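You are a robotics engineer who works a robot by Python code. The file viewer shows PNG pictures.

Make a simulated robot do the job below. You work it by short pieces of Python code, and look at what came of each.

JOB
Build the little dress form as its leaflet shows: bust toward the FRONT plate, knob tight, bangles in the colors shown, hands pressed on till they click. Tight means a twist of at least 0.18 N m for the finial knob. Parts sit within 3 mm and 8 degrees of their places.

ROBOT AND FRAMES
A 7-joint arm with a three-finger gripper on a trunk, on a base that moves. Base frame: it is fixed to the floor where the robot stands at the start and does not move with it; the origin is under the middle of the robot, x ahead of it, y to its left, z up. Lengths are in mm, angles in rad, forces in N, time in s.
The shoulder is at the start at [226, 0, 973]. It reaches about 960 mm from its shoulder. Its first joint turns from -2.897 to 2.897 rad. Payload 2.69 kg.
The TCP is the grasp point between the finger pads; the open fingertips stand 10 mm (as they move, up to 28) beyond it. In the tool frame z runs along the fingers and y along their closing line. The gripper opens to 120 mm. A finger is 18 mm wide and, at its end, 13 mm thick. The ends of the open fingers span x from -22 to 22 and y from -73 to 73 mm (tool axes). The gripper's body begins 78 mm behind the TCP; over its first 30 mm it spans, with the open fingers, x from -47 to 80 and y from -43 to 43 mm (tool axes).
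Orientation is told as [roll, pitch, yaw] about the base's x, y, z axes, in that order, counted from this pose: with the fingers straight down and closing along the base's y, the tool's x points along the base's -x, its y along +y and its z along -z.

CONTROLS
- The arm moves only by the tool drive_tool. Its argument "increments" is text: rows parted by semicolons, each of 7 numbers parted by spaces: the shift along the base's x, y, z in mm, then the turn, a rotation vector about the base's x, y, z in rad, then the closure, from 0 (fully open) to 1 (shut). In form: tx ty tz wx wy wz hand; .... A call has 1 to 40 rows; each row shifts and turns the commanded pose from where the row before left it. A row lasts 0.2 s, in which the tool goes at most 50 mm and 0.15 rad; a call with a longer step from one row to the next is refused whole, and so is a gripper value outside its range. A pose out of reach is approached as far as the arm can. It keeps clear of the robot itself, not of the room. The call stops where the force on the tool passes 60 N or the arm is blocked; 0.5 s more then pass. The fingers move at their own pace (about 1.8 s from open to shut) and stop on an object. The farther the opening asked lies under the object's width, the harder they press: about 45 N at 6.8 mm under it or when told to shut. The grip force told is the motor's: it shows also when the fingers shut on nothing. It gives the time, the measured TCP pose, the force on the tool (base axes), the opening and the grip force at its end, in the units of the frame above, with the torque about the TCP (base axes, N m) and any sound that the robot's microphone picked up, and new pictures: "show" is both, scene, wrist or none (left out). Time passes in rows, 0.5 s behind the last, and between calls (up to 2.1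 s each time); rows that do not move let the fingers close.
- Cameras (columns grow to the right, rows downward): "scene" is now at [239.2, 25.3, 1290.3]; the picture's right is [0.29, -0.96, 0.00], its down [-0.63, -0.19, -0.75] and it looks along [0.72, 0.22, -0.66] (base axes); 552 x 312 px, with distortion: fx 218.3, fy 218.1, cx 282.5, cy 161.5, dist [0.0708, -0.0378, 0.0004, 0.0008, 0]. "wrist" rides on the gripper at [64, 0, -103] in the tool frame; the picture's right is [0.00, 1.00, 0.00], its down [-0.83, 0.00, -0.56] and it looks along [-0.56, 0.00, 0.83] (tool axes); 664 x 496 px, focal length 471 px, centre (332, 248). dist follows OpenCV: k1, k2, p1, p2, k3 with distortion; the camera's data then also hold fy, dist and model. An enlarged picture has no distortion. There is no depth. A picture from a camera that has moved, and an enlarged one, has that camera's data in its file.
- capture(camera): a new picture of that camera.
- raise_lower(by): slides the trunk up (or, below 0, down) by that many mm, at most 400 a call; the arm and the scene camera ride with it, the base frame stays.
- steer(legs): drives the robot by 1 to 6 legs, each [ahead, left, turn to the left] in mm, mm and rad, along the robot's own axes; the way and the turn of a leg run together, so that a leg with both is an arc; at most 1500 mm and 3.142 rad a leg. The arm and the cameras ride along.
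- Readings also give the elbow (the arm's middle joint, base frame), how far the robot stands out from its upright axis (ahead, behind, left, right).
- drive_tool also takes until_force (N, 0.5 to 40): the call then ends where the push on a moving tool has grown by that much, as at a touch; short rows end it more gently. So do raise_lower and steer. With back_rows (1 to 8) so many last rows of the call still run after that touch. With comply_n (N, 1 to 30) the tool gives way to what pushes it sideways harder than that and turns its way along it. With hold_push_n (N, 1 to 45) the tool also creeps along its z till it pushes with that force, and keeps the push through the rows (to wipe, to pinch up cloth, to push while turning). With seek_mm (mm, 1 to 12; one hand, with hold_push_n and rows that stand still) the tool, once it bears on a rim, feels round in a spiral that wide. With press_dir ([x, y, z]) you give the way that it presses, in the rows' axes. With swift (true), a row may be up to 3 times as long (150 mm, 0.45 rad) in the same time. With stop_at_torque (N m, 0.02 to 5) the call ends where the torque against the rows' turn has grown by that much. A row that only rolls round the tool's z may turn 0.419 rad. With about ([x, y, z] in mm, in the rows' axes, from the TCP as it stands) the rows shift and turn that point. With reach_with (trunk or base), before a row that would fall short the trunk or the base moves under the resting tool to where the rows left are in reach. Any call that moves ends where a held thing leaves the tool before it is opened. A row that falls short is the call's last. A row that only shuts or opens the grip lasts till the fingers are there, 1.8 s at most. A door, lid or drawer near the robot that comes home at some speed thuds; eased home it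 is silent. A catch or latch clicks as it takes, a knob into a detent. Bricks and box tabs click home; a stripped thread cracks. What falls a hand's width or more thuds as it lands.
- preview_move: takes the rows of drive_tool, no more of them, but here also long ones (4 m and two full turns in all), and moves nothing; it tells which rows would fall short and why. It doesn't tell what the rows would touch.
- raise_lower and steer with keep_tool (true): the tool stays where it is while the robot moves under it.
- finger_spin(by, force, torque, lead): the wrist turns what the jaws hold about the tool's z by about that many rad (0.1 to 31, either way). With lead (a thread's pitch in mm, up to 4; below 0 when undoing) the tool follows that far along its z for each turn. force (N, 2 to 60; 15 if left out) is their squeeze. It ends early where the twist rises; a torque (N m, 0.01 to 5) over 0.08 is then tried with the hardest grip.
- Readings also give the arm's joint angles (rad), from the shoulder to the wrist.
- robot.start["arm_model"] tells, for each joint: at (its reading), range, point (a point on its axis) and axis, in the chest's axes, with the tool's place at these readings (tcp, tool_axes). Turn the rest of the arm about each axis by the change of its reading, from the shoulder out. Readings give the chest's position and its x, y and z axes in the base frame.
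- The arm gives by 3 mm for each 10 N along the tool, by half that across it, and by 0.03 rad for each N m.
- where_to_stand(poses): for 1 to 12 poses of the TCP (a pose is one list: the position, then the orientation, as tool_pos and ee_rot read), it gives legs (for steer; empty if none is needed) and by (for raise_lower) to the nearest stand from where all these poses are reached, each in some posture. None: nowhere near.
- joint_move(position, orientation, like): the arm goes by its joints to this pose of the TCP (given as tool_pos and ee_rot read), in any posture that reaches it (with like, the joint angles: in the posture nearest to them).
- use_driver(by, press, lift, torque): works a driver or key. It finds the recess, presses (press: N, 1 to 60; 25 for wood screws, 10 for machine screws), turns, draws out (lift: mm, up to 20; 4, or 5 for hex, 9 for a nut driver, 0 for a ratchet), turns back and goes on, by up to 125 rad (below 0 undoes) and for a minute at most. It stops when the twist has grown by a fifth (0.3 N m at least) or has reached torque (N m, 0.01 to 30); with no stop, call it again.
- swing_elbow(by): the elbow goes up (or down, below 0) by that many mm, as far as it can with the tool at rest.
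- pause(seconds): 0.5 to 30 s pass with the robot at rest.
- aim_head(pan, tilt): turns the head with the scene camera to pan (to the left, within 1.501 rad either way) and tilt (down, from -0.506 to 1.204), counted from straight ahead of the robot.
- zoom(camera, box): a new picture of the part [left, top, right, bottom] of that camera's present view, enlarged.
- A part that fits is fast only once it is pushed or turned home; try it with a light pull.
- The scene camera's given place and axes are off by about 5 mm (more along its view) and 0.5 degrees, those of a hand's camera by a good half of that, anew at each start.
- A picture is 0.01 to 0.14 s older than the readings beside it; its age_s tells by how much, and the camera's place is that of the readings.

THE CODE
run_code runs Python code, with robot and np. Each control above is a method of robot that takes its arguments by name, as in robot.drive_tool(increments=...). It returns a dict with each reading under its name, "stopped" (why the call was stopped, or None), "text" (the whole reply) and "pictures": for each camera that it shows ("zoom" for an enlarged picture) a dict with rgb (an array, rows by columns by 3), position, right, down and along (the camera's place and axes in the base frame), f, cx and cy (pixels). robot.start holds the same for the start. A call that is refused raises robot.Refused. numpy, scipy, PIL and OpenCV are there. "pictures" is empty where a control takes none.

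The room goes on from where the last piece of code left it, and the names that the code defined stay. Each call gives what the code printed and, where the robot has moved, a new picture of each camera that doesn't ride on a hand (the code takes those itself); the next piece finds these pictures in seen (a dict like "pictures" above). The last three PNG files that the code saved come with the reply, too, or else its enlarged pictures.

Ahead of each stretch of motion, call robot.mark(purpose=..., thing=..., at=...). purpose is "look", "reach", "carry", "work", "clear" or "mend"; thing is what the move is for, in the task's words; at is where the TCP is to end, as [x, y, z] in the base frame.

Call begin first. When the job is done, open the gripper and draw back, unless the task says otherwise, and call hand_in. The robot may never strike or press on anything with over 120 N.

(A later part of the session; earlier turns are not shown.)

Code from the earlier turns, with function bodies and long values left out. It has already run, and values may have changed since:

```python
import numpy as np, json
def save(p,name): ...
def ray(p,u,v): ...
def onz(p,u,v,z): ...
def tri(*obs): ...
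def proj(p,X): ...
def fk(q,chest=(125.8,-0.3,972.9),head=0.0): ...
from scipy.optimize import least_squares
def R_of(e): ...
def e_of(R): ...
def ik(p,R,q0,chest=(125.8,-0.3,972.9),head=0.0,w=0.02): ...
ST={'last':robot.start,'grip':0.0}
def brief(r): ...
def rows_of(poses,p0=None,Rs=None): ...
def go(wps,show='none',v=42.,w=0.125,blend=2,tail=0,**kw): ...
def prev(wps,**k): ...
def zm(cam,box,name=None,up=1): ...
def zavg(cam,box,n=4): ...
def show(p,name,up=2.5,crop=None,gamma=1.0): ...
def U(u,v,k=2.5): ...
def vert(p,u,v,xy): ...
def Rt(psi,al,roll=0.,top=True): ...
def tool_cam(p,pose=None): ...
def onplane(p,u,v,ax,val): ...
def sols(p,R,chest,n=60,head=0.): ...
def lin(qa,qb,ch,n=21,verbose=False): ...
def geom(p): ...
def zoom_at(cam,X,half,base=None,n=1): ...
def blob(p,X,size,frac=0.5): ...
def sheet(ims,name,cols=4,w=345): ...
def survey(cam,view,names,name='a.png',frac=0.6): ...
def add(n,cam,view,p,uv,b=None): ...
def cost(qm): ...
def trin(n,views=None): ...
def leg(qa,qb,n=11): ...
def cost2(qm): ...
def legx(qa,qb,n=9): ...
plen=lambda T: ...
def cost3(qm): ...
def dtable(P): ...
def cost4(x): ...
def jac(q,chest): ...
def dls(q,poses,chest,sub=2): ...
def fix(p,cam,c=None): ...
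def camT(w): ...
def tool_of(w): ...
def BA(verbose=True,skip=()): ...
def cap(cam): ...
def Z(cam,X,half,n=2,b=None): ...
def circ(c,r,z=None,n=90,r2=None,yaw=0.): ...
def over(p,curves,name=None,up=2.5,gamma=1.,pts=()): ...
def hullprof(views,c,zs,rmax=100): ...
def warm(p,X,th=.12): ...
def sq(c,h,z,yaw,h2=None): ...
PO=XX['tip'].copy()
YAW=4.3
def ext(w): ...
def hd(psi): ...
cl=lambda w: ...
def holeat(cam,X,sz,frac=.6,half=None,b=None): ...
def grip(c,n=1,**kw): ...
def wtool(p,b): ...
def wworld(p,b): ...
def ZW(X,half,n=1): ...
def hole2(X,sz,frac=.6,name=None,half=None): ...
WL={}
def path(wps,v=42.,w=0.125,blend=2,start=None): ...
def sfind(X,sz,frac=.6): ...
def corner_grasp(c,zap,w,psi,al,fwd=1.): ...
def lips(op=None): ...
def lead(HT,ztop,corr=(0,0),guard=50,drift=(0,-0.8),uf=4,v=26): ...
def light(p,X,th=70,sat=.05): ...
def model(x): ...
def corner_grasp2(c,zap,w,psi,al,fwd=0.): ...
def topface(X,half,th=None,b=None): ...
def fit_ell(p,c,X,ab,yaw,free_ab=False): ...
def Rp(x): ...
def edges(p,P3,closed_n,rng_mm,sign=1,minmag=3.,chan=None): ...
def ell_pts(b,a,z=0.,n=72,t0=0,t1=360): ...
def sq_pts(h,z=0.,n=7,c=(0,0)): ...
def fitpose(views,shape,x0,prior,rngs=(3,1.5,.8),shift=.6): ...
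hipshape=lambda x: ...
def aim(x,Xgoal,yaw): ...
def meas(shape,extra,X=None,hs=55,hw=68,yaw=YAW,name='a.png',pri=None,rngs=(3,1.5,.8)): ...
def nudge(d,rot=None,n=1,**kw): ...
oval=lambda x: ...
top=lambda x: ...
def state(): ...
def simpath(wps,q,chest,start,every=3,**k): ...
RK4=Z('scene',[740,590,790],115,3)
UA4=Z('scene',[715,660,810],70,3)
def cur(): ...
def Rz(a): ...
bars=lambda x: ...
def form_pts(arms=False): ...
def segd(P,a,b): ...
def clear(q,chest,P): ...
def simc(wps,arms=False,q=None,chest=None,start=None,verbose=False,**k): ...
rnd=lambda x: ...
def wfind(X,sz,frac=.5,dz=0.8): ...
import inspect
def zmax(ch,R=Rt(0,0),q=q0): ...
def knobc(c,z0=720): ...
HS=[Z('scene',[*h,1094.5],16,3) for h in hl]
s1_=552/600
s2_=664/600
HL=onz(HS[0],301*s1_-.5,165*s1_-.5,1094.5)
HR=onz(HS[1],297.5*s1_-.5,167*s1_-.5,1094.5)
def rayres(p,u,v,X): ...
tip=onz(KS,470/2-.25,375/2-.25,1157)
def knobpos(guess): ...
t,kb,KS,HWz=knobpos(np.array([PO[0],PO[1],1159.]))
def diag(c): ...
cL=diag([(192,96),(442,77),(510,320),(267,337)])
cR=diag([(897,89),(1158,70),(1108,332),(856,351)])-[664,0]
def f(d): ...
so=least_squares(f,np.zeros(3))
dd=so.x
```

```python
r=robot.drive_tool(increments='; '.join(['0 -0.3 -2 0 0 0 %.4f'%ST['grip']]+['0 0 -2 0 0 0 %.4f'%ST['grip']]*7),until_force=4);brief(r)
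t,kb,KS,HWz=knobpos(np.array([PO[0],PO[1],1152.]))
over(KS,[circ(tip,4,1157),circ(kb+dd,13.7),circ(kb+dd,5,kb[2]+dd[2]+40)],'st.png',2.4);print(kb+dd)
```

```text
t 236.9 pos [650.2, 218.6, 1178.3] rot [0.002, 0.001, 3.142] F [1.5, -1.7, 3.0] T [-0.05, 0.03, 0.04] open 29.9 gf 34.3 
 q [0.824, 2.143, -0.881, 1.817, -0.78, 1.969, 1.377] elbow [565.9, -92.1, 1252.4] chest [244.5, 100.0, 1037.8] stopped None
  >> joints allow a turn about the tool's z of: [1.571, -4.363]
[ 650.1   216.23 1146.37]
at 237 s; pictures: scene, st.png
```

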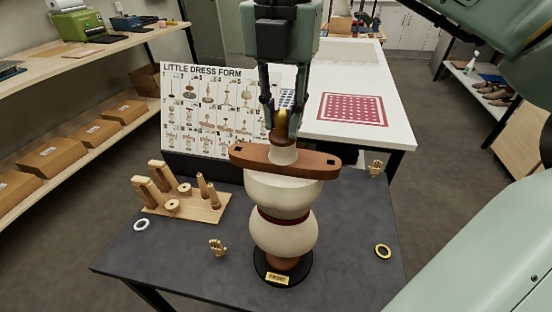

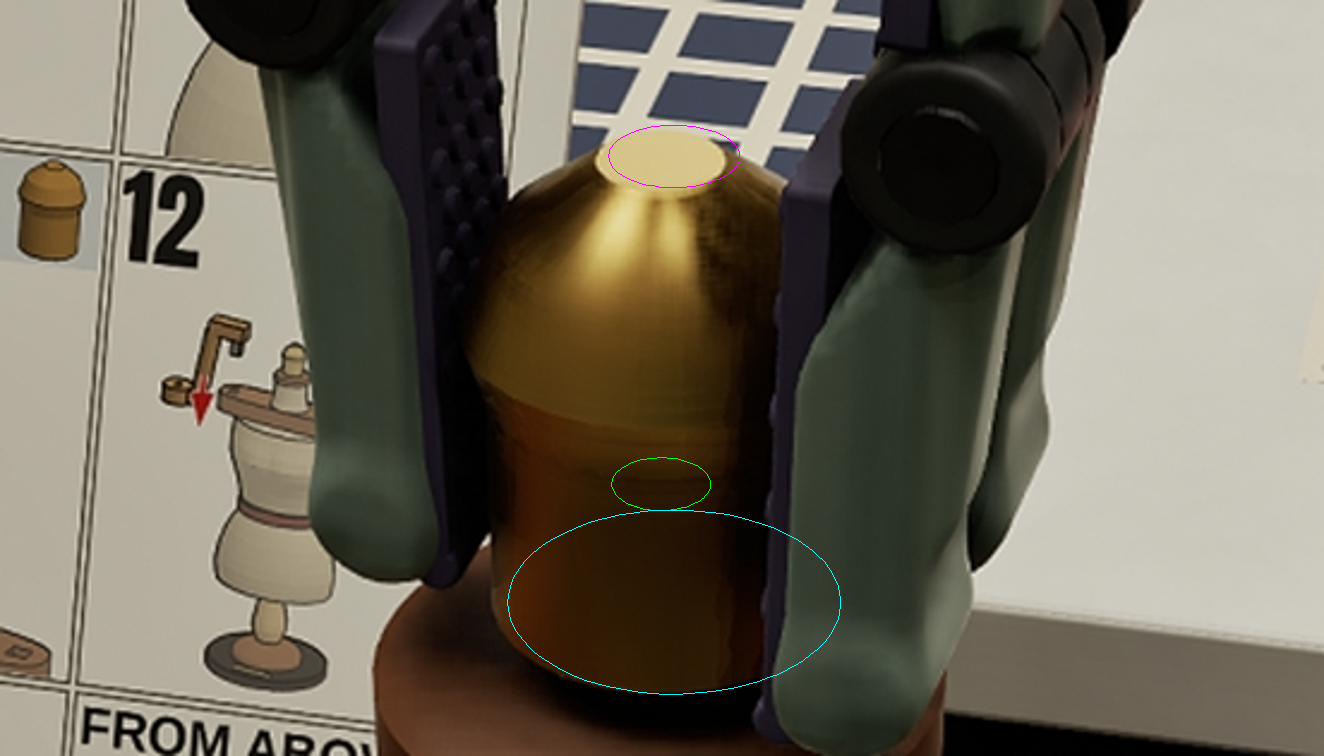

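```python
robot.mark(purpose='work',thing='finial knob',at=[650.2,218.6,1173])
r=brief(robot.finger_spin(by=14,force=15,torque=0.26,lead=1.25))
KS=Z('scene',[PO[0],PO[1],1160],32,3)
over(KS,[circ(tip,5,1186),circ(tip,5,1180),circ(tip,13.7,1140.5)],'st.png',2.4)
```

```text
t 292.2 pos [649.4, 217.8, 1183.5] rot [-0.016, -0.009, -1.438] F [0.6, 0.0, 0.0] T [-0.01, 0.0, 0.02] open 43.5 gf 0.0 
 q [0.82, 2.157, -0.888, 1.794, -0.766, 1.983, -0.335] elbow [564.5, -88.0, 1253.7] chest [244.5, 100.2, 1037.9] stopped None
  >> mean force: [-0.05, 0.04, -0.14]
  >> fingers rolled: 13.998
  >> strokes: 6
at 292 s; pictures: scene, st.png
```

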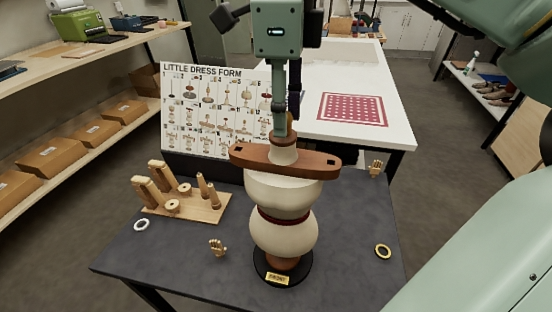

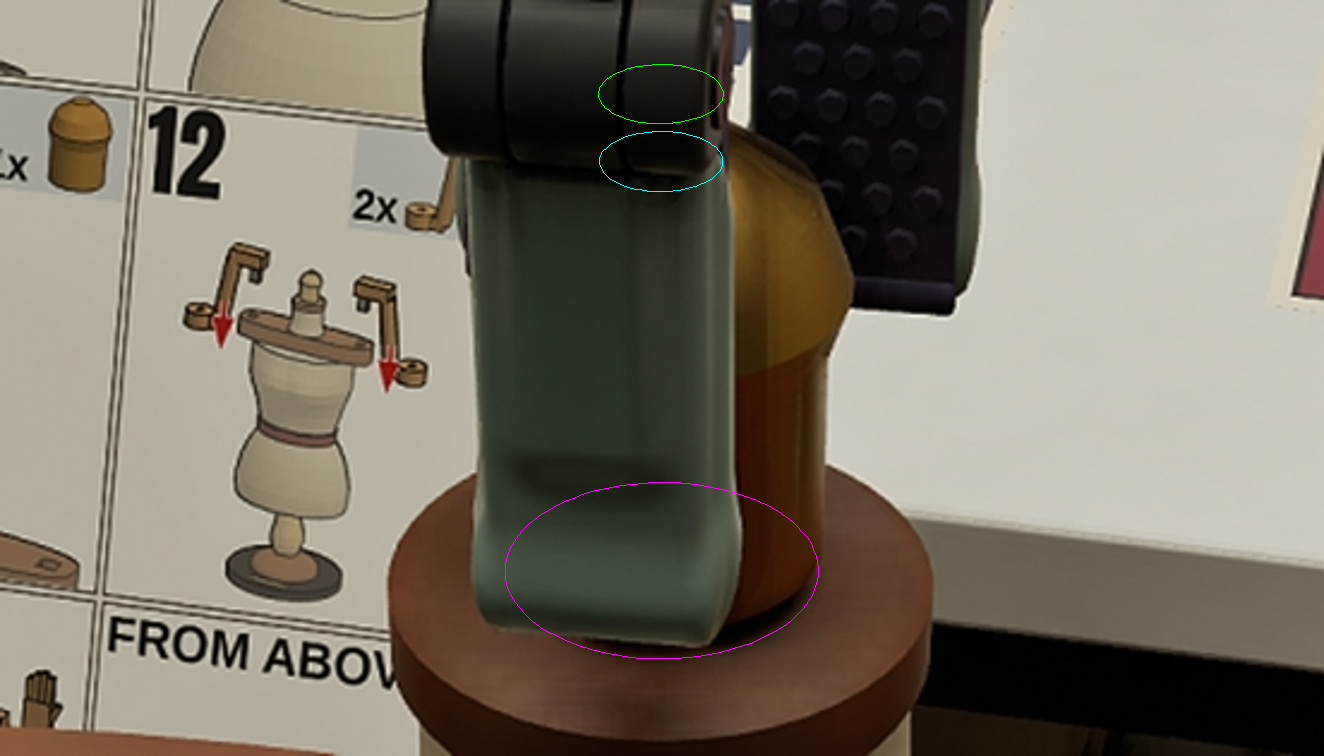

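```python
r=brief(robot.finger_spin(by=20,force=15,torque=0.26,lead=1.25))
KS=Z('scene',[PO[0],PO[1],1160],32,3)
over(KS,[circ(tip,5,1186),circ(tip,5,1180),circ(tip,13.7,1140.5)],'st.png',2.4)
```

```text
t 339.4 pos [651.0, 218.7, 1187.6] rot [-0.015, -0.018, -2.578] F [0.1, -1.1, 0.5] T [0.0, 0.04, -0.02] open 44.6 gf 0.0 
 q [0.782, 2.119, -0.866, 1.778, -0.78, 2.021, 0.841] elbow [573.5, -87.9, 1244.1] chest [245.0, 100.2, 1037.4] stopped the twist at the wrist rose to the torque asked for
  >> mean force: [-0.03, 0.02, 0.19]
  >> fingers rolled: 11.083
  >> strokes: 6
  >> stopped: the twist at the wrist rose to the torque asked for
at 339 s; pictures: scene, st.png
```

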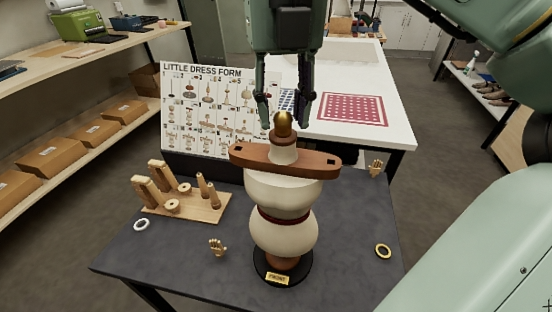

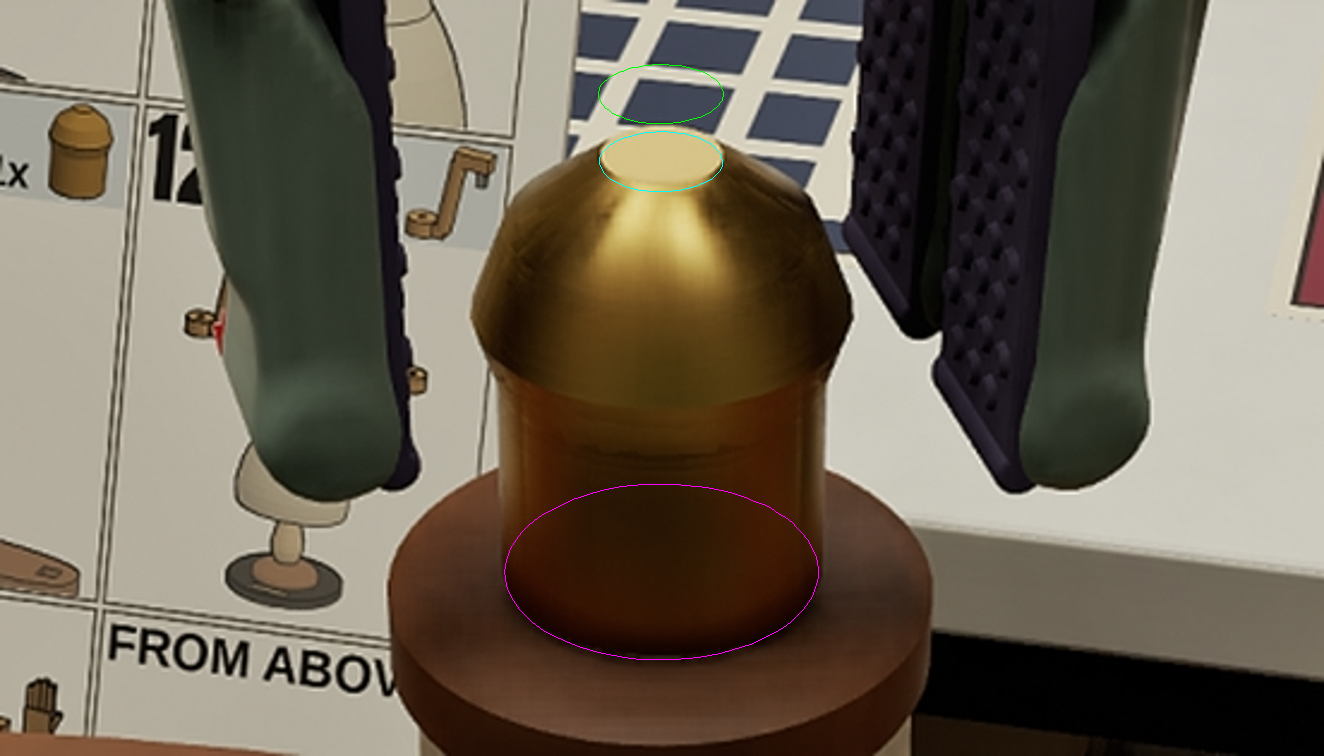

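```python
for h in(HL,HR):
    X,p,hh=sfind(h,13);print(h,X)
RK5=Z('scene',[735,600,800],150,3);show(RK5,'rk.png',2.5)
UA5=[Z('scene',X,85,3) for X in([685,630,815],[765,635,815])]
show(UA5[0],'u0.png',2.5);show(UA4,'u4.png',2.5)
print(UA4['position'],RK4['position'],RK5['position'],WL['left']['position'])
```

```text
[ 644.99  302.49 1094.5 ] [ 644.46  302.31 1094.5 ]
[ 657.29  133.01 1094.5 ] [ 656.49  132.97 1094.5 ]
[ 155.93  558.5  1341.55] [ 155.93  558.5  1341.55] [ 362.12  128.12 1342.35] [ 642.74  174.68 1304.41]
at 339 s; pictures: rk.png, u0.png, u4.png
```

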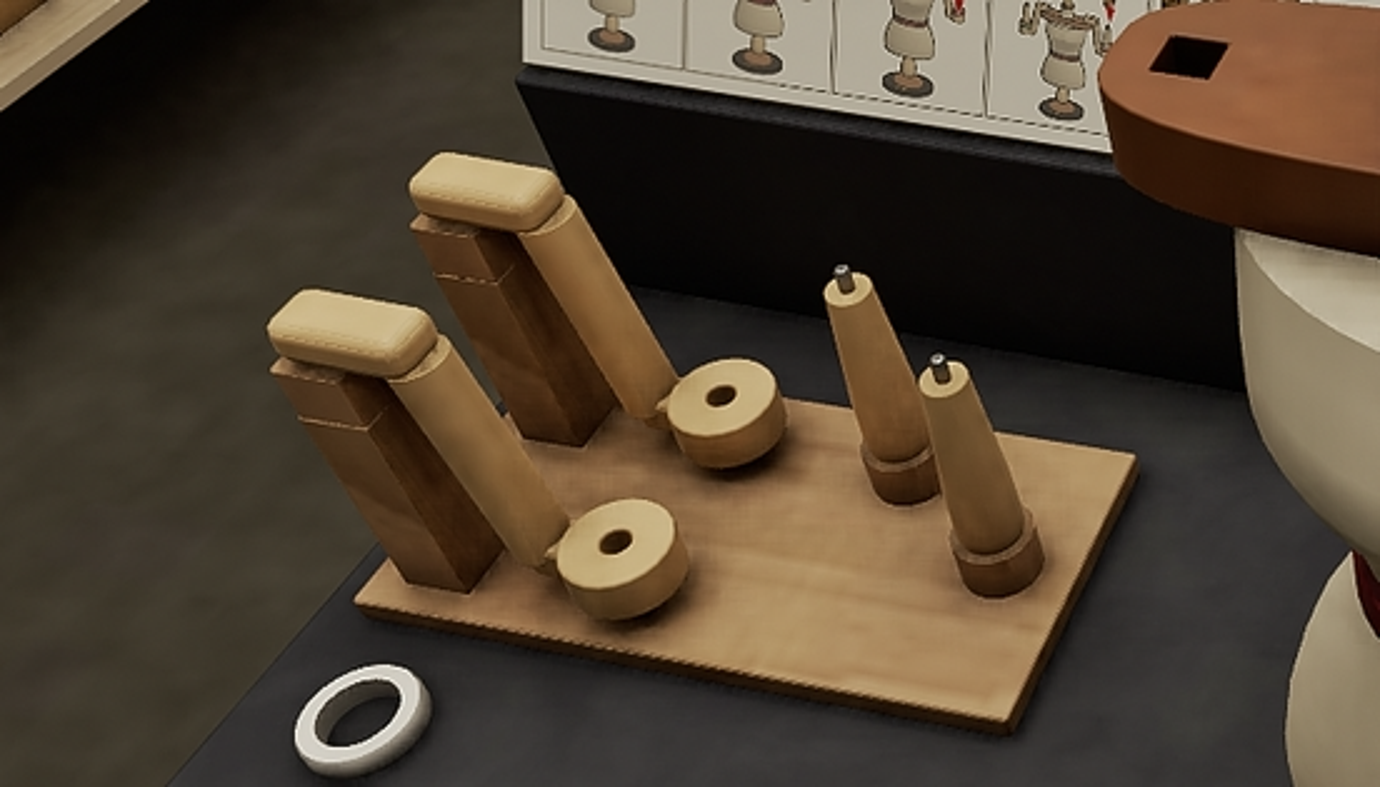

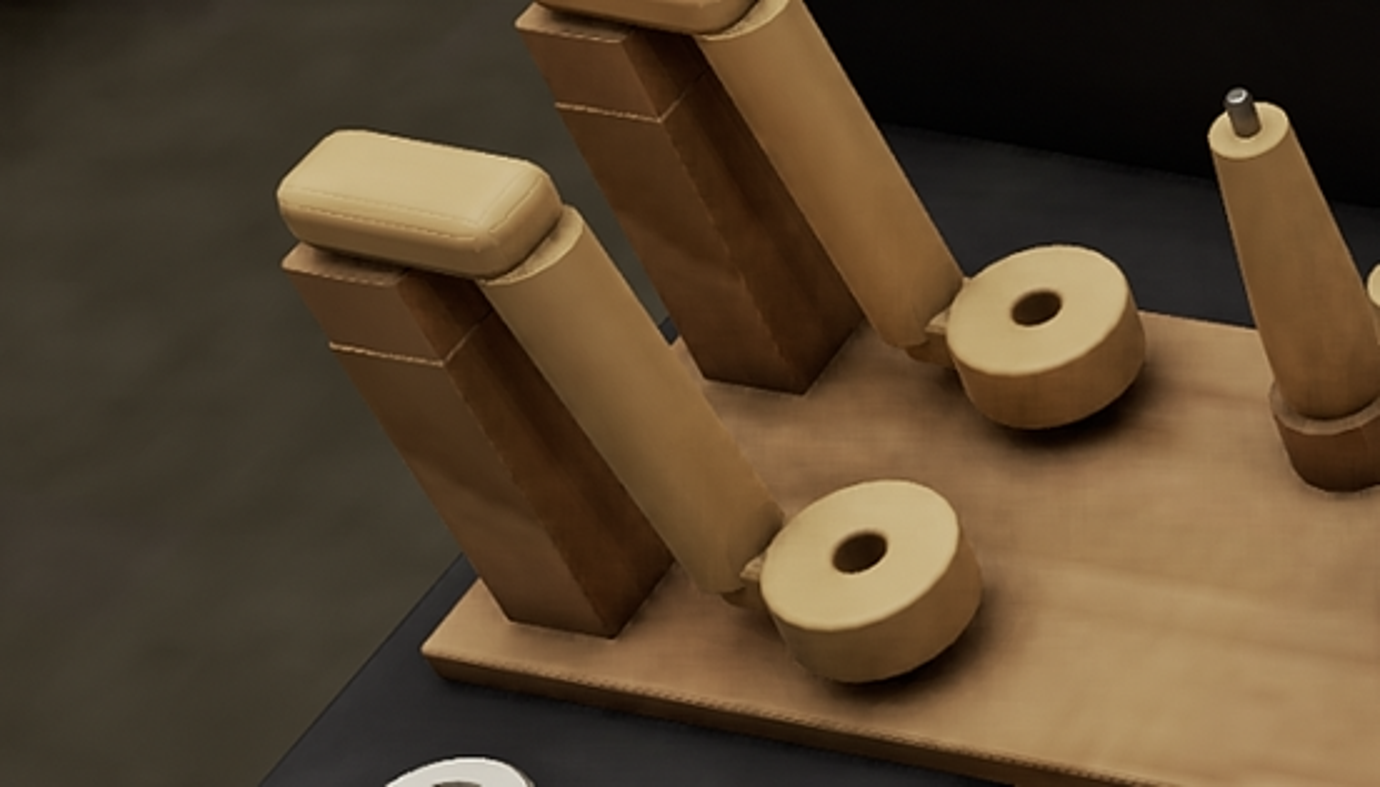

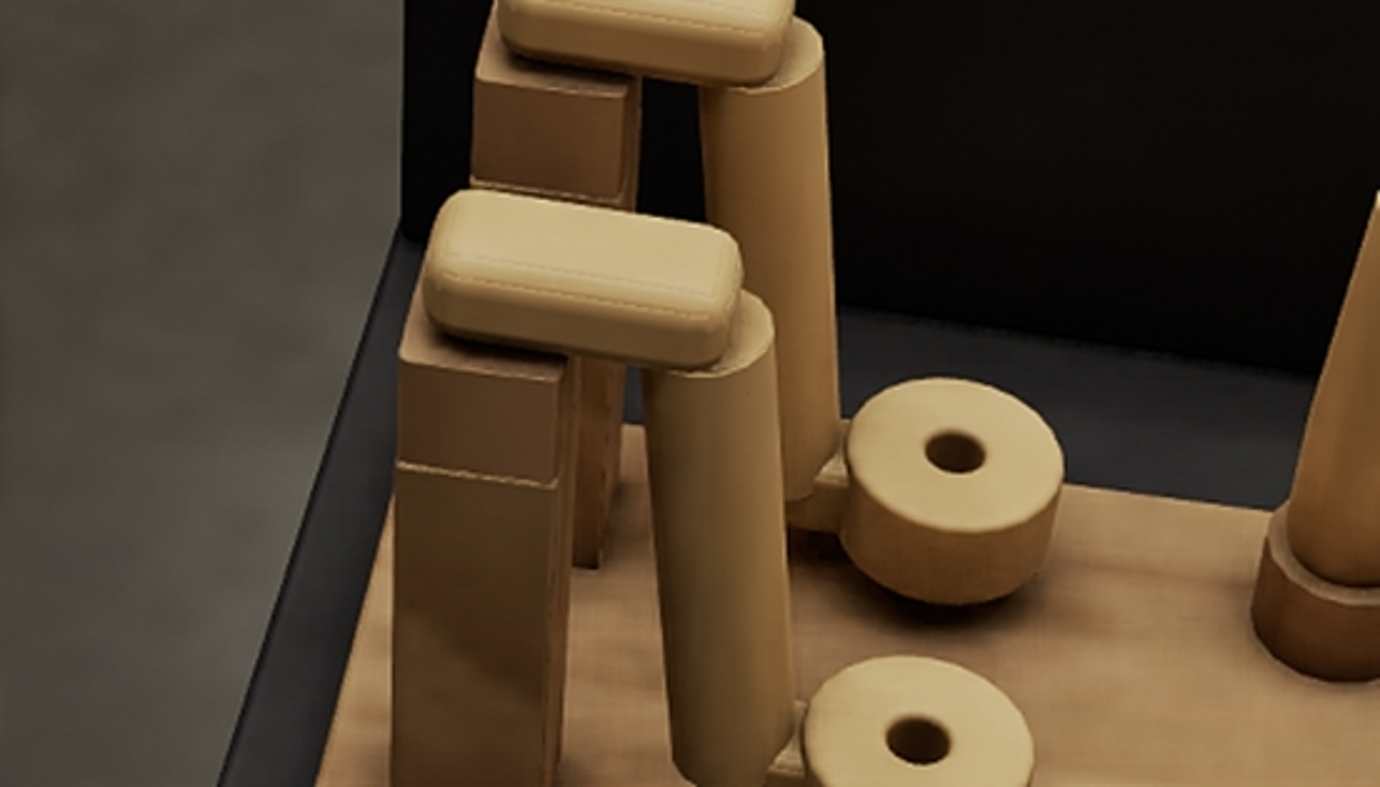

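```python
show(RK4,'rk4.png',2.5);show(WL['left'],'wl.png',2)
for n in('L0','L1','L2'):
    print(n,globals()[n]['rgb'].shape)
b=cap('scene')
lf=zavg('scene',[158,100,258,160],4);show(lf,'lf.png',2.5)
```

```text
L0 (315, 552, 3)
L1 (315, 552, 3)
L2 (315, 552, 3)
at 339 s; pictures: rk4.png, wl.png, lf.png
```

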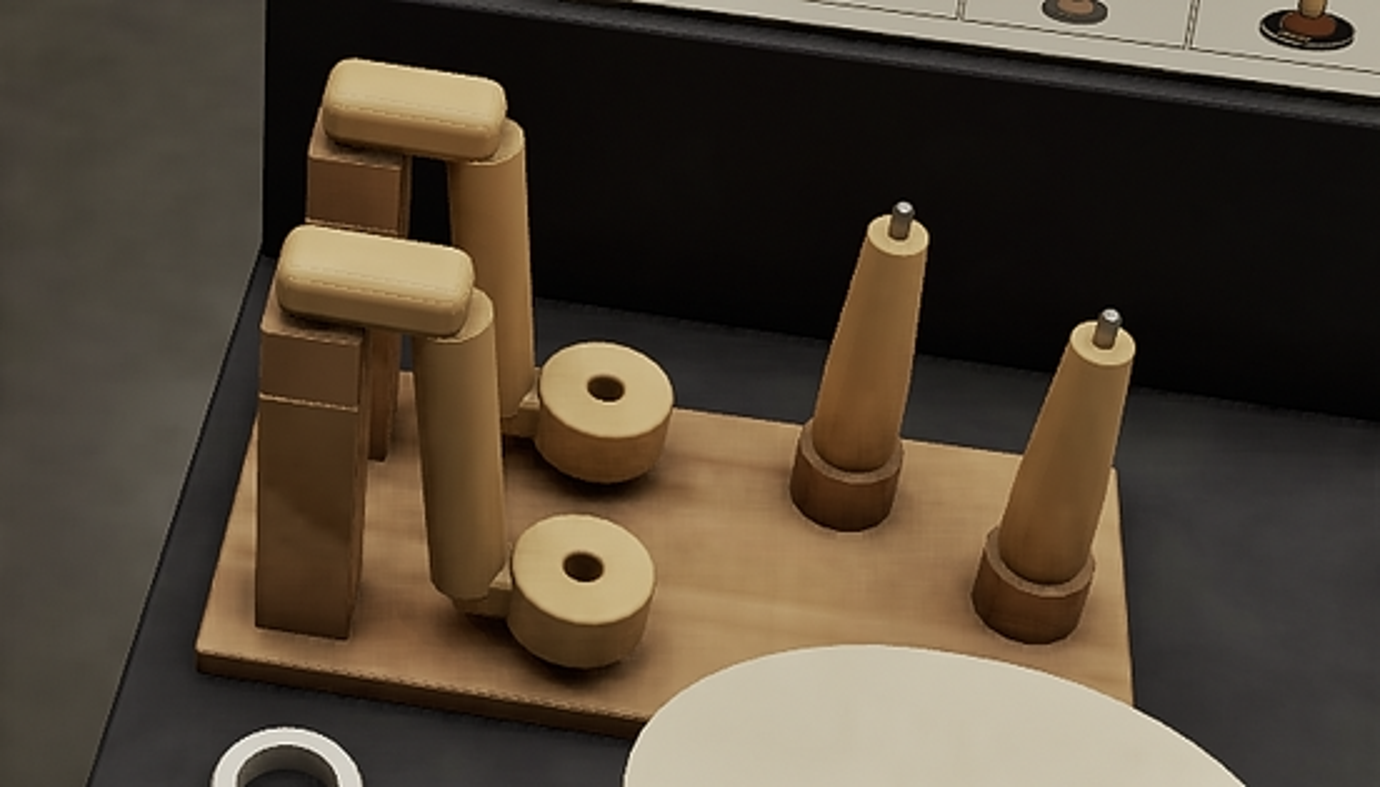

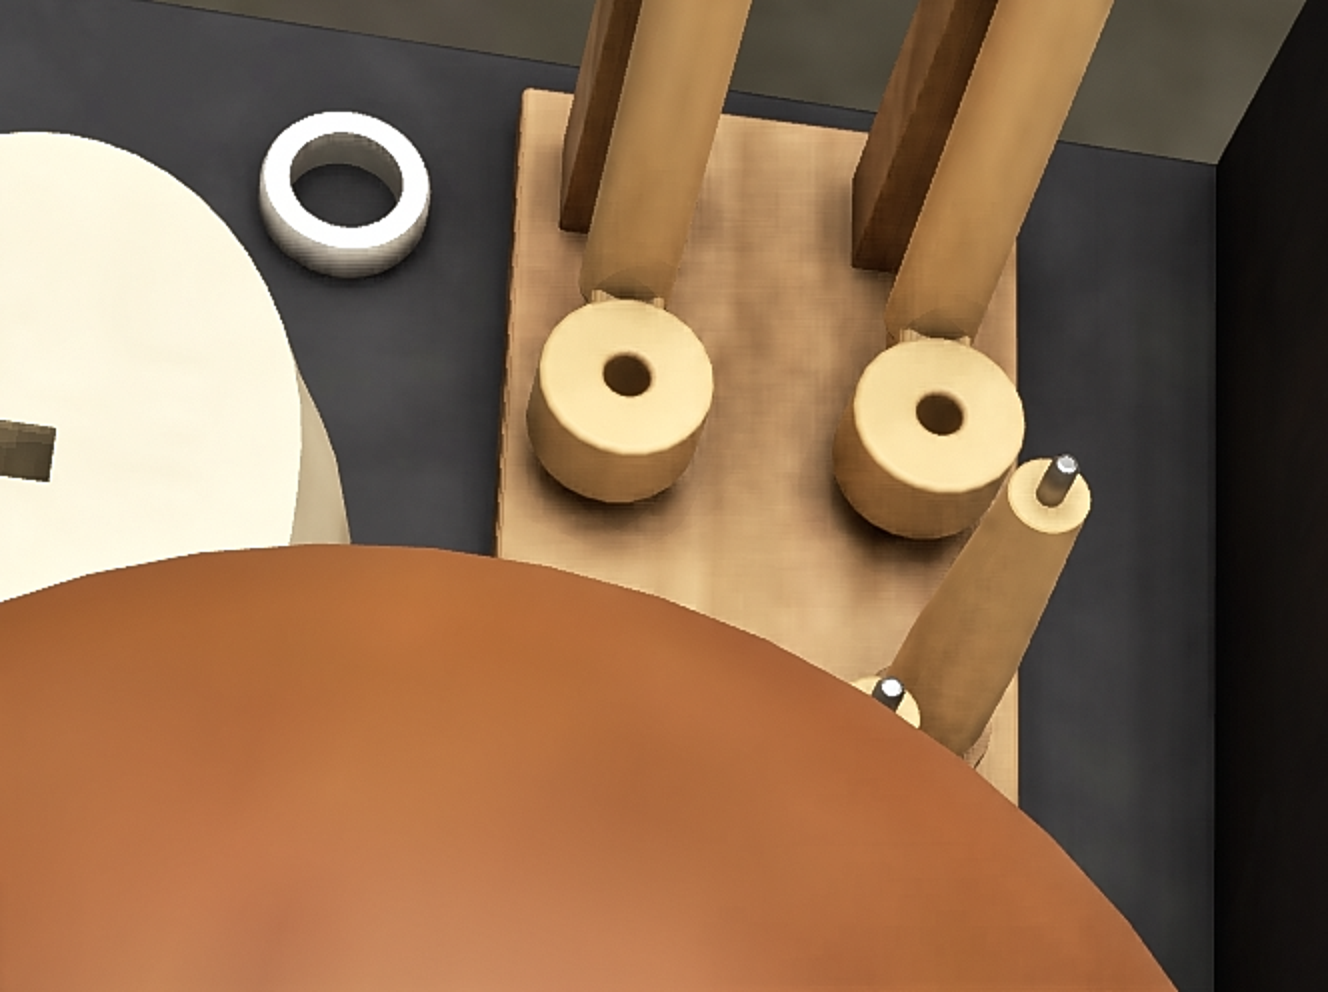

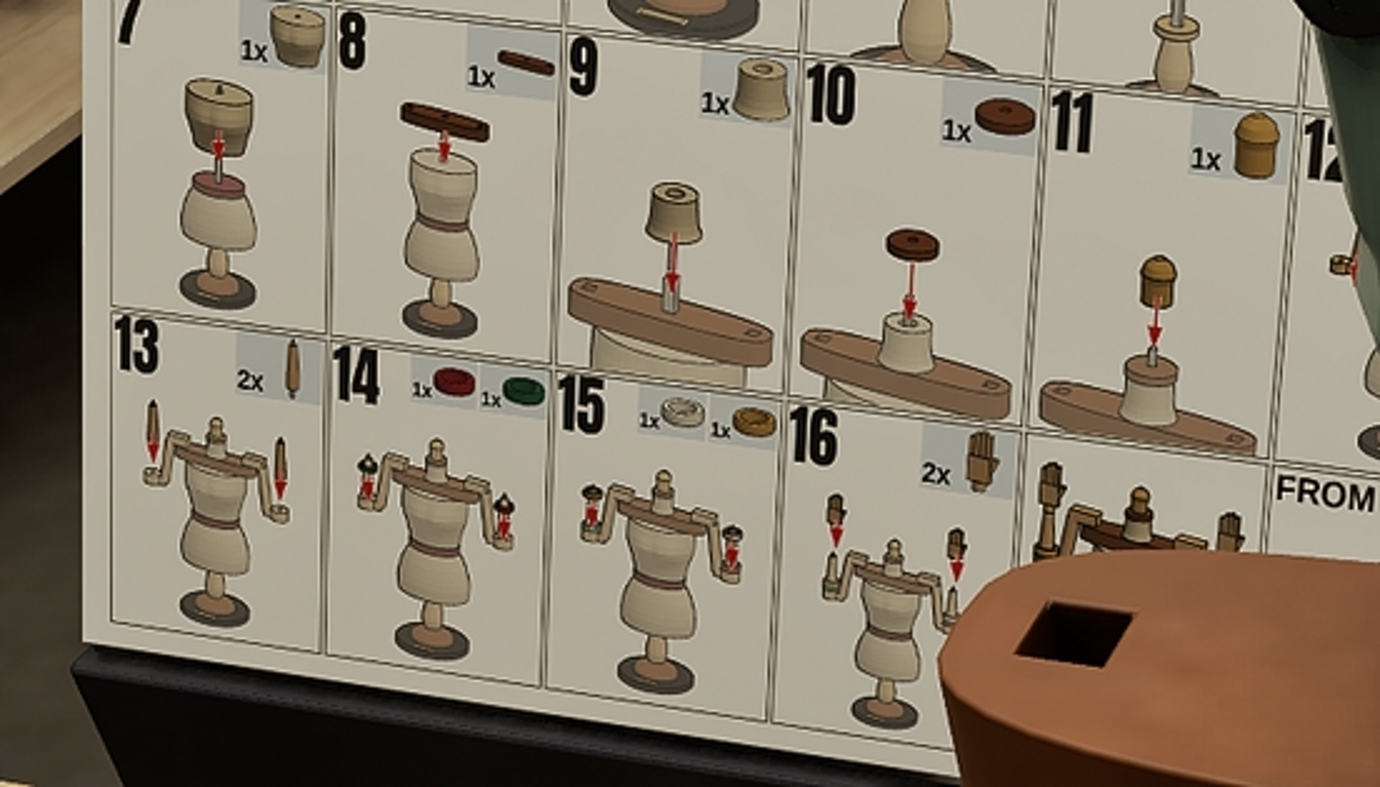

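```python
def T_(*o): 
    X,e=tri(*[(p,(u+.5)/s-.5,(v+.5)/s-.5) for p,u,v,s in o]);return np.round(X,1),e
WLl=WL['left']
F={}
F['cup1']=T_((RK4,583,566,2.5),(RK5,616,542,2.5),(WLl,627,374,2))
F['cup2']=T_((RK4,605,388,2.5),(RK5,720,396,2.5),(WLl,940,413,2))
F['pinA']=T_((RK4,903,208,2.5),(RK5,842,269,2.5),(WLl,1066,464,2))
F['pinB']=T_((RK4,1110,315,2.5),(RK5,938,359,2.5),(WLl,891,687,2))
F['shA']=T_((RK4,898,235,2.5),(RK5,848,288,2.5),(WLl,1049,496,2))
F['shB']=T_((RK4,1103,343,2.5),(RK5,944,378,2.5))
F['p1tl']=T_((UA4,400,357,2.5),(UA5[0],282,266,2.5))
F['p1tr']=T_((UA4,562,379,2.5),(UA5[0],398,287,2.5))
F['p1sl']=T_((UA4,397,465,2.5),(UA5[0],330,345,2.5))
F['p1sr']=T_((UA4,556,487,2.5),(UA5[0],443,365,2.5))
F['p1bl']=T_((RK4,255,627,2.5),(RK5,406,585,2.5))
F['p1br']=T_((RK4,348,639,2.5),(RK5,470,592,2.5))
F['p2tl']=T_((UA4,476,76,2.5),(UA5[0],516,25,2.5))
F['p2tr']=T_((UA4,627,96,2.5),(UA5[0],621,42,2.5))
F['b1c']=T_((UA4,588,240,2.5),(UA5[0],420,182,2.5))
F['b2c']=T_((RK4,417,89,2.5),(RK5,486,180,2.5))
F['board']=T_((RK4,197,651,2.5),(RK5,355,600,2.5),(WLl,525,90,2))
F['white']=T_((RK5,362,714,2.5),(WLl,346,179,2))
for k,v in F.items(): print(k,v)
```

```text
cup1 (array([688.3, 610.2, 764.5]), [0.5, 1.2, 1.5])
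cup2 (array([762.8, 618. , 764.3]), [0.6, 0.8, 1.3])
pinA (array([770.7, 542.4, 848.9]), [0.7, 1.1, 1.4])
pinB (array([741.3, 484.3, 848.9]), [0.4, 1.0, 1.2])
shA (array([770.6, 542.3, 839.1]), [0.7, 0.8, 1.1])
shB (array([742. , 483.8, 837.9]), [0.2, 0.2])
p1tl (array([667. , 700.7, 850.5]), [0.0, 0.0])
p1tr (array([669.7, 673.6, 850.2]), [0.2, 0.2])
p1sl (array([666.4, 700.8, 826.4]), [0.2, 0.2])
p1sr (array([668.9, 673.6, 826.5]), [0.1, 0.1])
p1bl (array([665.7, 700.8, 731.3]), [0.4, 0.4])
p1br (array([669.3, 673.5, 732.1]), [0.2, 0.2])
p2tl (array([741.8, 708.3, 850.5]), [0.0, 0.0])
p2tr (array([743.7, 681. , 851. ]), [0.1, 0.1])
b1c (array([685.1, 673.8, 866.9]), [0.8, 0.8])
b2c (array([759. , 681.2, 867.2]), [0.6, 0.6])
board (array([653.4, 715.3, 731.4]), [1.0, 1.1, 1.7])
white (array([613.5, 675.4, 732.3]), [2.0, 2.0])
at 339 s; pictures: none, as the robot has not moved
```

```python
qN,cN=state()
AZ=94.15;uL=hd(AZ)
HLm=np.array([644.7,302.4,1094.5]);HRm=np.array([656.9,133.0,1094.5])
CL=HLm+78.5*uL;CR=HRm-78.5*uL;CL[2]=CR[2]=1008
print(CL,CR)
def arm_pts(sg,lev):
    P=[];h=HLm if sg>0 else HRm;u=uL*sg
    L=[(0,1110,13),(15,1110,13),(30,1110,13),(38,1094,13),(41,1050,13),(45,1000,13),(78.5,983,21),(78.5,1008,21)]
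    if lev>=2: L+=[(78.5,1050,11),(78.5,1093,8),(78.5,1103,3)]
    if lev>=3: L+=[(78.5,1130,24),(78.5,1175,20)]
    return np.vstack([circ(h+yy*u,r_,z,10) for yy,z,r_ in L])
def leaf_pts():
    P=[]
    for s in np.linspace(0,1,16):
        for z,x in[(760,868),(810,868),(900,880),(1000,893),(1130,910)]: P.append([x-40*s,334+430*s,z])
    return np.array(P)
def obst(l=0,r=0):
    P=[form_pts(False),circ(PO,16,1166,10),circ(PO,5,1181,6)]
    if l: P.append(arm_pts(1,l))
    if r: P.append(arm_pts(-1,r))
    return np.vstack(P)
def tour(ch,legs,q,start,P):
    res=[]
    for name,wps in legs:
        ps=path(wps,start=start);out=dls(q,ps,ch);C=[clear(q_,ch,P) for q_,e in out]
        q=out[-1][0];start=ps[-1]
        res.append((name,int(min(min(c.values()) for c in C)),round(max(e for _,e in out),1),q,np.round(fk(q,ch)[2][3])))
    return res
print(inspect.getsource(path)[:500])
for d in(400,450,500,550,600):
    ch=np.array([PO[0]-d-100,PO[1],1037.]);ps=[(np.array([PO[0],PO[1],z]),Rt(0,0),0) for z in np.arange(1050,1215,1.)]
    out=dls(qN,ps,ch);ok=[p[0][2] for (q_,e),p in zip(out,ps) if e<0.4];print(d,max(ok)-6)
```

```text
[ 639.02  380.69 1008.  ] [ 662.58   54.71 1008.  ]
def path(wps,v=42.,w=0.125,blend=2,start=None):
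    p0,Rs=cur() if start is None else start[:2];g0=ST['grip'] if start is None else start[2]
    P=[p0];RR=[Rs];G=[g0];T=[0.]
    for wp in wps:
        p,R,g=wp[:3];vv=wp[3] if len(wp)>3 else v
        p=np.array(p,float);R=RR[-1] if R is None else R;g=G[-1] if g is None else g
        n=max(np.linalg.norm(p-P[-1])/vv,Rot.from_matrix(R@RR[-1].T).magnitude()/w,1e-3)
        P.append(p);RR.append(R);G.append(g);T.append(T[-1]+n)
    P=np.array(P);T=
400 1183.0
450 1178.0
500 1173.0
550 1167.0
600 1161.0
at 339 s; pictures: none, as the robot has not moved
```

```python
U1=np.array([683.4,673.8,880.]);U2=np.array([758.,681.4,880.]);FA=np.array([770.7,542.4,842.]);FB=np.array([741.6,484.1,842.])
up=lambda p,d:np.array(p,float)+[0,0,d]
PR=HRm-15*uL+[0,0,30];PL=HLm+15*uL+[0,0,30]
def test(sx,sy,verbose=False):
    ch=np.array([sx-100,sy,1037.])
    st=(np.array([sx+330,sy+60,1120.]),Rt(0,0),0)
    q=dls(qN,[(np.array([cN[0]+430,cN[1]+60,1120.]),Rt(0,0),0)],cN)[-1][0]
    Ra=Rt(-85,0);Rb=Rt(95,0)
    r=tour(ch,[('U1',[(up(U1,80),Ra,0),(U1,None,0)]),('R',[(up(U1,60),None,0),([540,500,1100],None,0),([520,250,1150],None,0),(up(PR,28)-[60,0,0],None,0),(up(PR,28),None,0),(PR,None,0)])],q,st,obst())
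    r+=tour(ch,[('U2',[(up(PR,30)-[90,0,0],None,0),([540,350,1130],None,0),(up(U2,100),None,0),(U2,None,0)]),('L',[(up(U2,80),None,0),([660,480,1150],Rb,0),(up(PL,28),None,0),(PL,None,0)])],r[-1][3],(PR,Ra,0),obst(0,1))
    r+=tour(ch,[('FB',[([660,420,1160],Rt(50,0),0),(up(FB,200),Rt(0,0),0),(FB,None,0)]),('CR',[(up(FB,60),None,0),([540,450,1100],None,0),([520,200,1130],None,0),(up(CR,115)-[60,0,0],Rt(-85,0),0),(up(CR,115),None,0),(up(CR,88),None,0)])],r[-1][3],(PL,Rb,0),obst(1,1))
    if verbose:
        for x_ in r: print('  ',x_)
    return [(a[0],a[1],a[2]) for a in r]
for sx in(140,200,260):
    for sy in(420,480,540): print(sx,sy,test(sx,sy))
```

```text
140 420 [('U1', 122, np.float64(0.1)), ('R', 55, np.float64(0.2)), ('U2', 57, np.float64(0.2)), ('L', 66, np.float64(344.3)), ('FB', 58, np.float64(669.5)), ('CR', 59, np.float64(376.1))]
140 480 [('U1', 139, np.float64(0.1)), ('R', 55, np.float64(0.2)), ('U2', 57, np.float64(0.2)), ('L', 51, np.float64(326.0)), ('FB', 43, np.float64(654.8)), ('CR', -4, np.float64(666.7))]
140 540 [('U1', 159, np.float64(0.2)), ('R', 44, np.float64(17.7)), ('U2', 49, np.float64(11.8)), ('L', 32, np.float64(319.0)), ('FB', 31, np.float64(647.4)), ('CR', 9, np.float64(672.6))]
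200 420 [('U1', 87, np.float64(0.2)), ('R', 55, np.float64(0.2)), ('U2', 57, np.float64(0.2)), ('L', 48, np.float64(379.6)), ('FB', 39, np.float64(681.1)), ('CR', 37, np.float64(321.2))]
200 480 [('U1', 108, np.float64(0.2)), ('R', 55, np.float64(0.2)), ('U2', 57, np.float64(0.2)), ('L', 65, np.float64(352.3)), ('FB', -55, np.float64(654.3)), ('CR', -56, np.float64(676.3))]
200 540 [('U1', 132, np.float64(0.2)), ('R', 55, np.float64(0.2)), ('U2', 57, np.float64(0.2)), ('L', 65, np.float64(415.1)), ('FB', 35, np.float64(650.2)), ('CR', -43, np.float64(659.0))]
260 420 [('U1', 64, np.float64(0.2)), ('R', 55, np.float64(0.2)), ('U2', 24, np.float64(0.2)), ('L', 22, np.float64(413.3)), ('FB', -28, np.float64(724.9)), ('CR', -56, np.float64(724.7))]
260 480 [('U1', 80, np.float64(0.2)), ('R', 55, np.float64(0.2)), ('U2', 45, np.float64(0.2)), ('L', -11, np.float64(260.5)), ('FB', -46, np.float64(149.8)), ('CR', -57, np.float64(206.4))]
260 540 [('U1', 103, np.float64(0.1)), ('R', 55, np.float64(0.2)), ('U2', 57, np.float64(0.2)), ('L', 3, np.float64(262.7)), ('FB', -38, np.float64(117.5)), ('CR', -35, np.float64(169.9))]
at 339 s; pictures: none, as the robot has not moved
```

```python
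def test(sx,sy,verbose=False):
    ch=np.array([sx-100,sy,1037.])
    st=(np.array([sx+330,sy+60,1120.]),Rt(0,0),0)
    q=dls(qN,[(np.array([cN[0]+430,cN[1]+60,1120.]),Rt(0,0),0)],cN)[-1][0]
    Ra=Rt(-85,0);Rb=Rt(95,0)
    r=tour(ch,[('U1',[(up(U1,80),Ra,0),(U1,None,0)]),('R',[(up(U1,60),None,0),([540,500,1100],None,0),([520,250,1150],None,0),(up(PR,28)-[60,0,0],None,0),(up(PR,28),None,0),(PR,None,0)])],q,st,obst())
    r+=tour(ch,[('U2',[(up(PR,30)-[90,0,0],None,0),([540,350,1130],None,0),(up(U2,100),None,0),(U2,None,0)]),('L',[(up(U2,80),None,0),([680,580,1050],Rt(-170+180,0),0),([650,420,1150],Rb,0),(up(PL,28),None,0),(PL,None,0)])],r[-1][3],(PR,Ra,0),obst(0,1))
    r+=tour(ch,[('FB',[([660,420,1160],Rt(50,0),0),(up(FB,200),Rt(0,0),0),(FB,None,0)]),('CR',[(up(FB,60),None,0),([540,450,1100],None,0),([520,200,1130],None,0),(up(CR,115)-[60,0,0],Rt(-85,0),0),(up(CR,115),None,0),(up(CR,88),None,0)])],r[-1][3],(PL,Rb,0),obst(1,1))
    if verbose:
        for x_ in r: print('  ',x_)
    return [(a[0],a[1],float(a[2])) for a in r]
for sx in(100,140,200):
    for sy in(360,420,480,540): print(sx,sy,test(sx,sy))
test(140,450,True)
```

```text
100 360 [('U1', 144, 0.2), ('R', 55, 0.2), ('U2', 57, 15.6), ('L', 56, 15.0), ('FB', -10, 0.1), ('CR', -10, 0.2)]
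100 420 [('U1', 149, 0.2), ('R', 55, 0.2), ('U2', 57, 0.2), ('L', 56, 0.2), ('FB', 0, 0.1), ('CR', 0, 9.1)]
100 480 [('U1', 162, 0.1), ('R', 47, 13.6), ('U2', 53, 7.3), ('L', 56, 0.2), ('FB', 13, 0.1), ('CR', 13, 29.0)]
100 540 [('U1', 178, 0.1), ('R', 35, 34.0), ('U2', 41, 62.6), ('L', 56, 0.2), ('FB', 28, 0.1), ('CR', 28, 83.4)]
140 360 [('U1', 110, 0.2), ('R', 55, 0.2), ('U2', 57, 0.2), ('L', 56, 0.2), ('FB', -29, 0.1), ('CR', -26, 0.2)]
140 420 [('U1', 122, 0.1), ('R', 55, 0.2), ('U2', 57, 0.2), ('L', 56, 0.2), ('FB', -16, 0.1), ('CR', -14, 0.2)]
140 480 [('U1', 139, 0.1), ('R', 55, 0.2), ('U2', 57, 0.2), ('L', 56, 0.1), ('FB', -1, 0.1), ('CR', 0, 10.2)]
140 540 [('U1', 159, 0.2), ('R', 44, 17.7), ('U2', 49, 11.8), ('L', 56, 0.2), ('FB', 14, 0.1), ('CR', 16, 34.8)]
200 360 [('U1', 71, 0.1), ('R', 55, 0.2), ('U2', 50, 0.2), ('L', 53, 0.1), ('FB', -48, 0.1), ('CR', -45, 0.2)]
200 420 [('U1', 87, 0.2), ('R', 55, 0.2), ('U2', 57, 0.2), ('L', 56, 0.1), ('FB', -32, 0.1), ('CR', -30, 0.2)]
200 480 [('U1', 108, 0.2), ('R', 55, 0.2), ('U2', 57, 0.2), ('L', 56, 0.1), ('FB', -17, 0.1), ('CR', -12, 0.2)]
200 540 [('U1', 132, 0.2), ('R', 55, 0.2), ('U2', 57, 0.2), ('L', 56, 0.2), ('FB', 0, 0.1), ('CR', 3, 8.4)]
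   ('U1', 131, np.float64(0.1), array([ 0.29,  1.99, -1.87,  1.42, -1.11,  1.37,  2.5 ]), array([ 469.,  388., 1173.]))
   ('R', 55, np.float64(0.2), array([ 1.  ,  2.06, -1.48,  0.76, -1.27,  1.97,  1.33]), array([ 340.,  203., 1209.]))
   ('U2', 57, np.float64(0.2), array([ 0.14,  1.83, -1.8 ,  1.01, -1.23,  1.52,  2.32]), array([ 492.,  437., 1121.]))
   ('L', 56, np.float64(0.1), array([ 1.  ,  2.02, -1.23,  1.32, -1.18,  1.98, -1.19]), array([ 339.,  199., 1205.]))
   ('FB', -9, np.float64(0.1), array([ 0.61,  1.84, -1.8 ,  1.36, -1.26,  1.41,  0.7 ]), array([ 447.,  279., 1124.]))
   ('CR', -7, np.float64(0.2), array([ 0.88,  2.02, -1.66,  0.43, -1.29,  1.94,  1.06]), array([ 373.,  221., 1192.]))
at 339 s; pictures: none, as the robot has not moved
```

```python
t,R=cur()
robot.mark(purpose='clear',thing='finial knob',at=[712,257,1176])
go([(t+18*hd(32)+[0,0,-2],None,cl(60),12),([715,259,1172],Rt(40,0),cl(56))])
robot.mark(purpose='reach',thing='upper arm',at=[683.4,673.8,882])
r=brief(robot.steer(legs=[[-158,381,0]]))
```

```text
t 340.7 pos [713.4, 260.4, 1170.9] rot [-0.001, -0.007, -2.445] F [0.1, 0.5, 0.1] T [0.0, -0.04, 0.01] open 56.5 gf 0.0 
 q [0.606, 2.114, -1.028, 1.627, -0.93, 2.0, 0.628] elbow [608.1, -43.8, 1239.7] chest [245.1, 100.3, 1037.6] stopped None
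  >> joints allow a turn about the tool's z of: [2.269, -3.491]
t 344.0 pos [554.9, 640.6, 1171.5] rot [0.0, 0.0, -2.441] F [-0.2, 0.8, 0.4] T [-0.03, -0.02, -0.01] open 56.5 gf 0.0 
 q [0.607, 2.114, -1.026, 1.63, -0.934, 1.997, 0.628] elbow [453.5, 337.2, 1241.9] chest [86.7, 478.7, 1036.9] stopped None
at 344 s; pictures: scene
```

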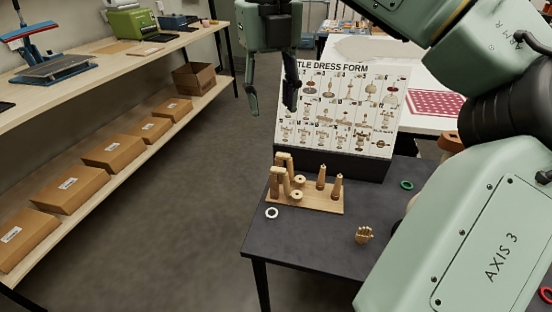

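```python
def block_curves(peg,az,z0):
    u=hd(az);v=hd(az+90);P=np.array([peg[0],peg[1],0.])
    rect=lambda a,b,h,z:np.array([P+u*s+v*t_+[0,0,z] for s,t_ in[(a,-h),(b,-h),(b,h),(a,h),(a,-h)]])
    return [rect(-7,37,7,z0+16),rect(-12,42,12,z0+11),rect(-14,14,14,z0),circ(P+78.5*u,21,z0-86.5),circ(P+78.5*u,5.5,z0-86.5)]
PG1=np.array([682.1,688.7]);PG2=np.array([756.7,696.2])
RK6=Z('scene',[720,655,815],105,3)
over(RK6,block_curves(PG1,-85,851)+[circ([0,0,0],1)]+block_curves(PG2,-85,851),'rk.png',2.5)
LE=zavg('scene',[345,120,395,160],4);show(LE,'le.png',2.5)
LE2=zavg('scene',[288,118,350,152],4);show(LE2,'le2.png',2.5)
GN6=Z('scene',[890,235,728],35,3);H16=Z('scene',[593,398,760],60,3);WH6=Z('scene',[613,675,728],35,3);FAB6=Z('scene',[756,513,800],75,3)
```

```text
at 344 s; pictures: rk.png, le.png, le2.png
```

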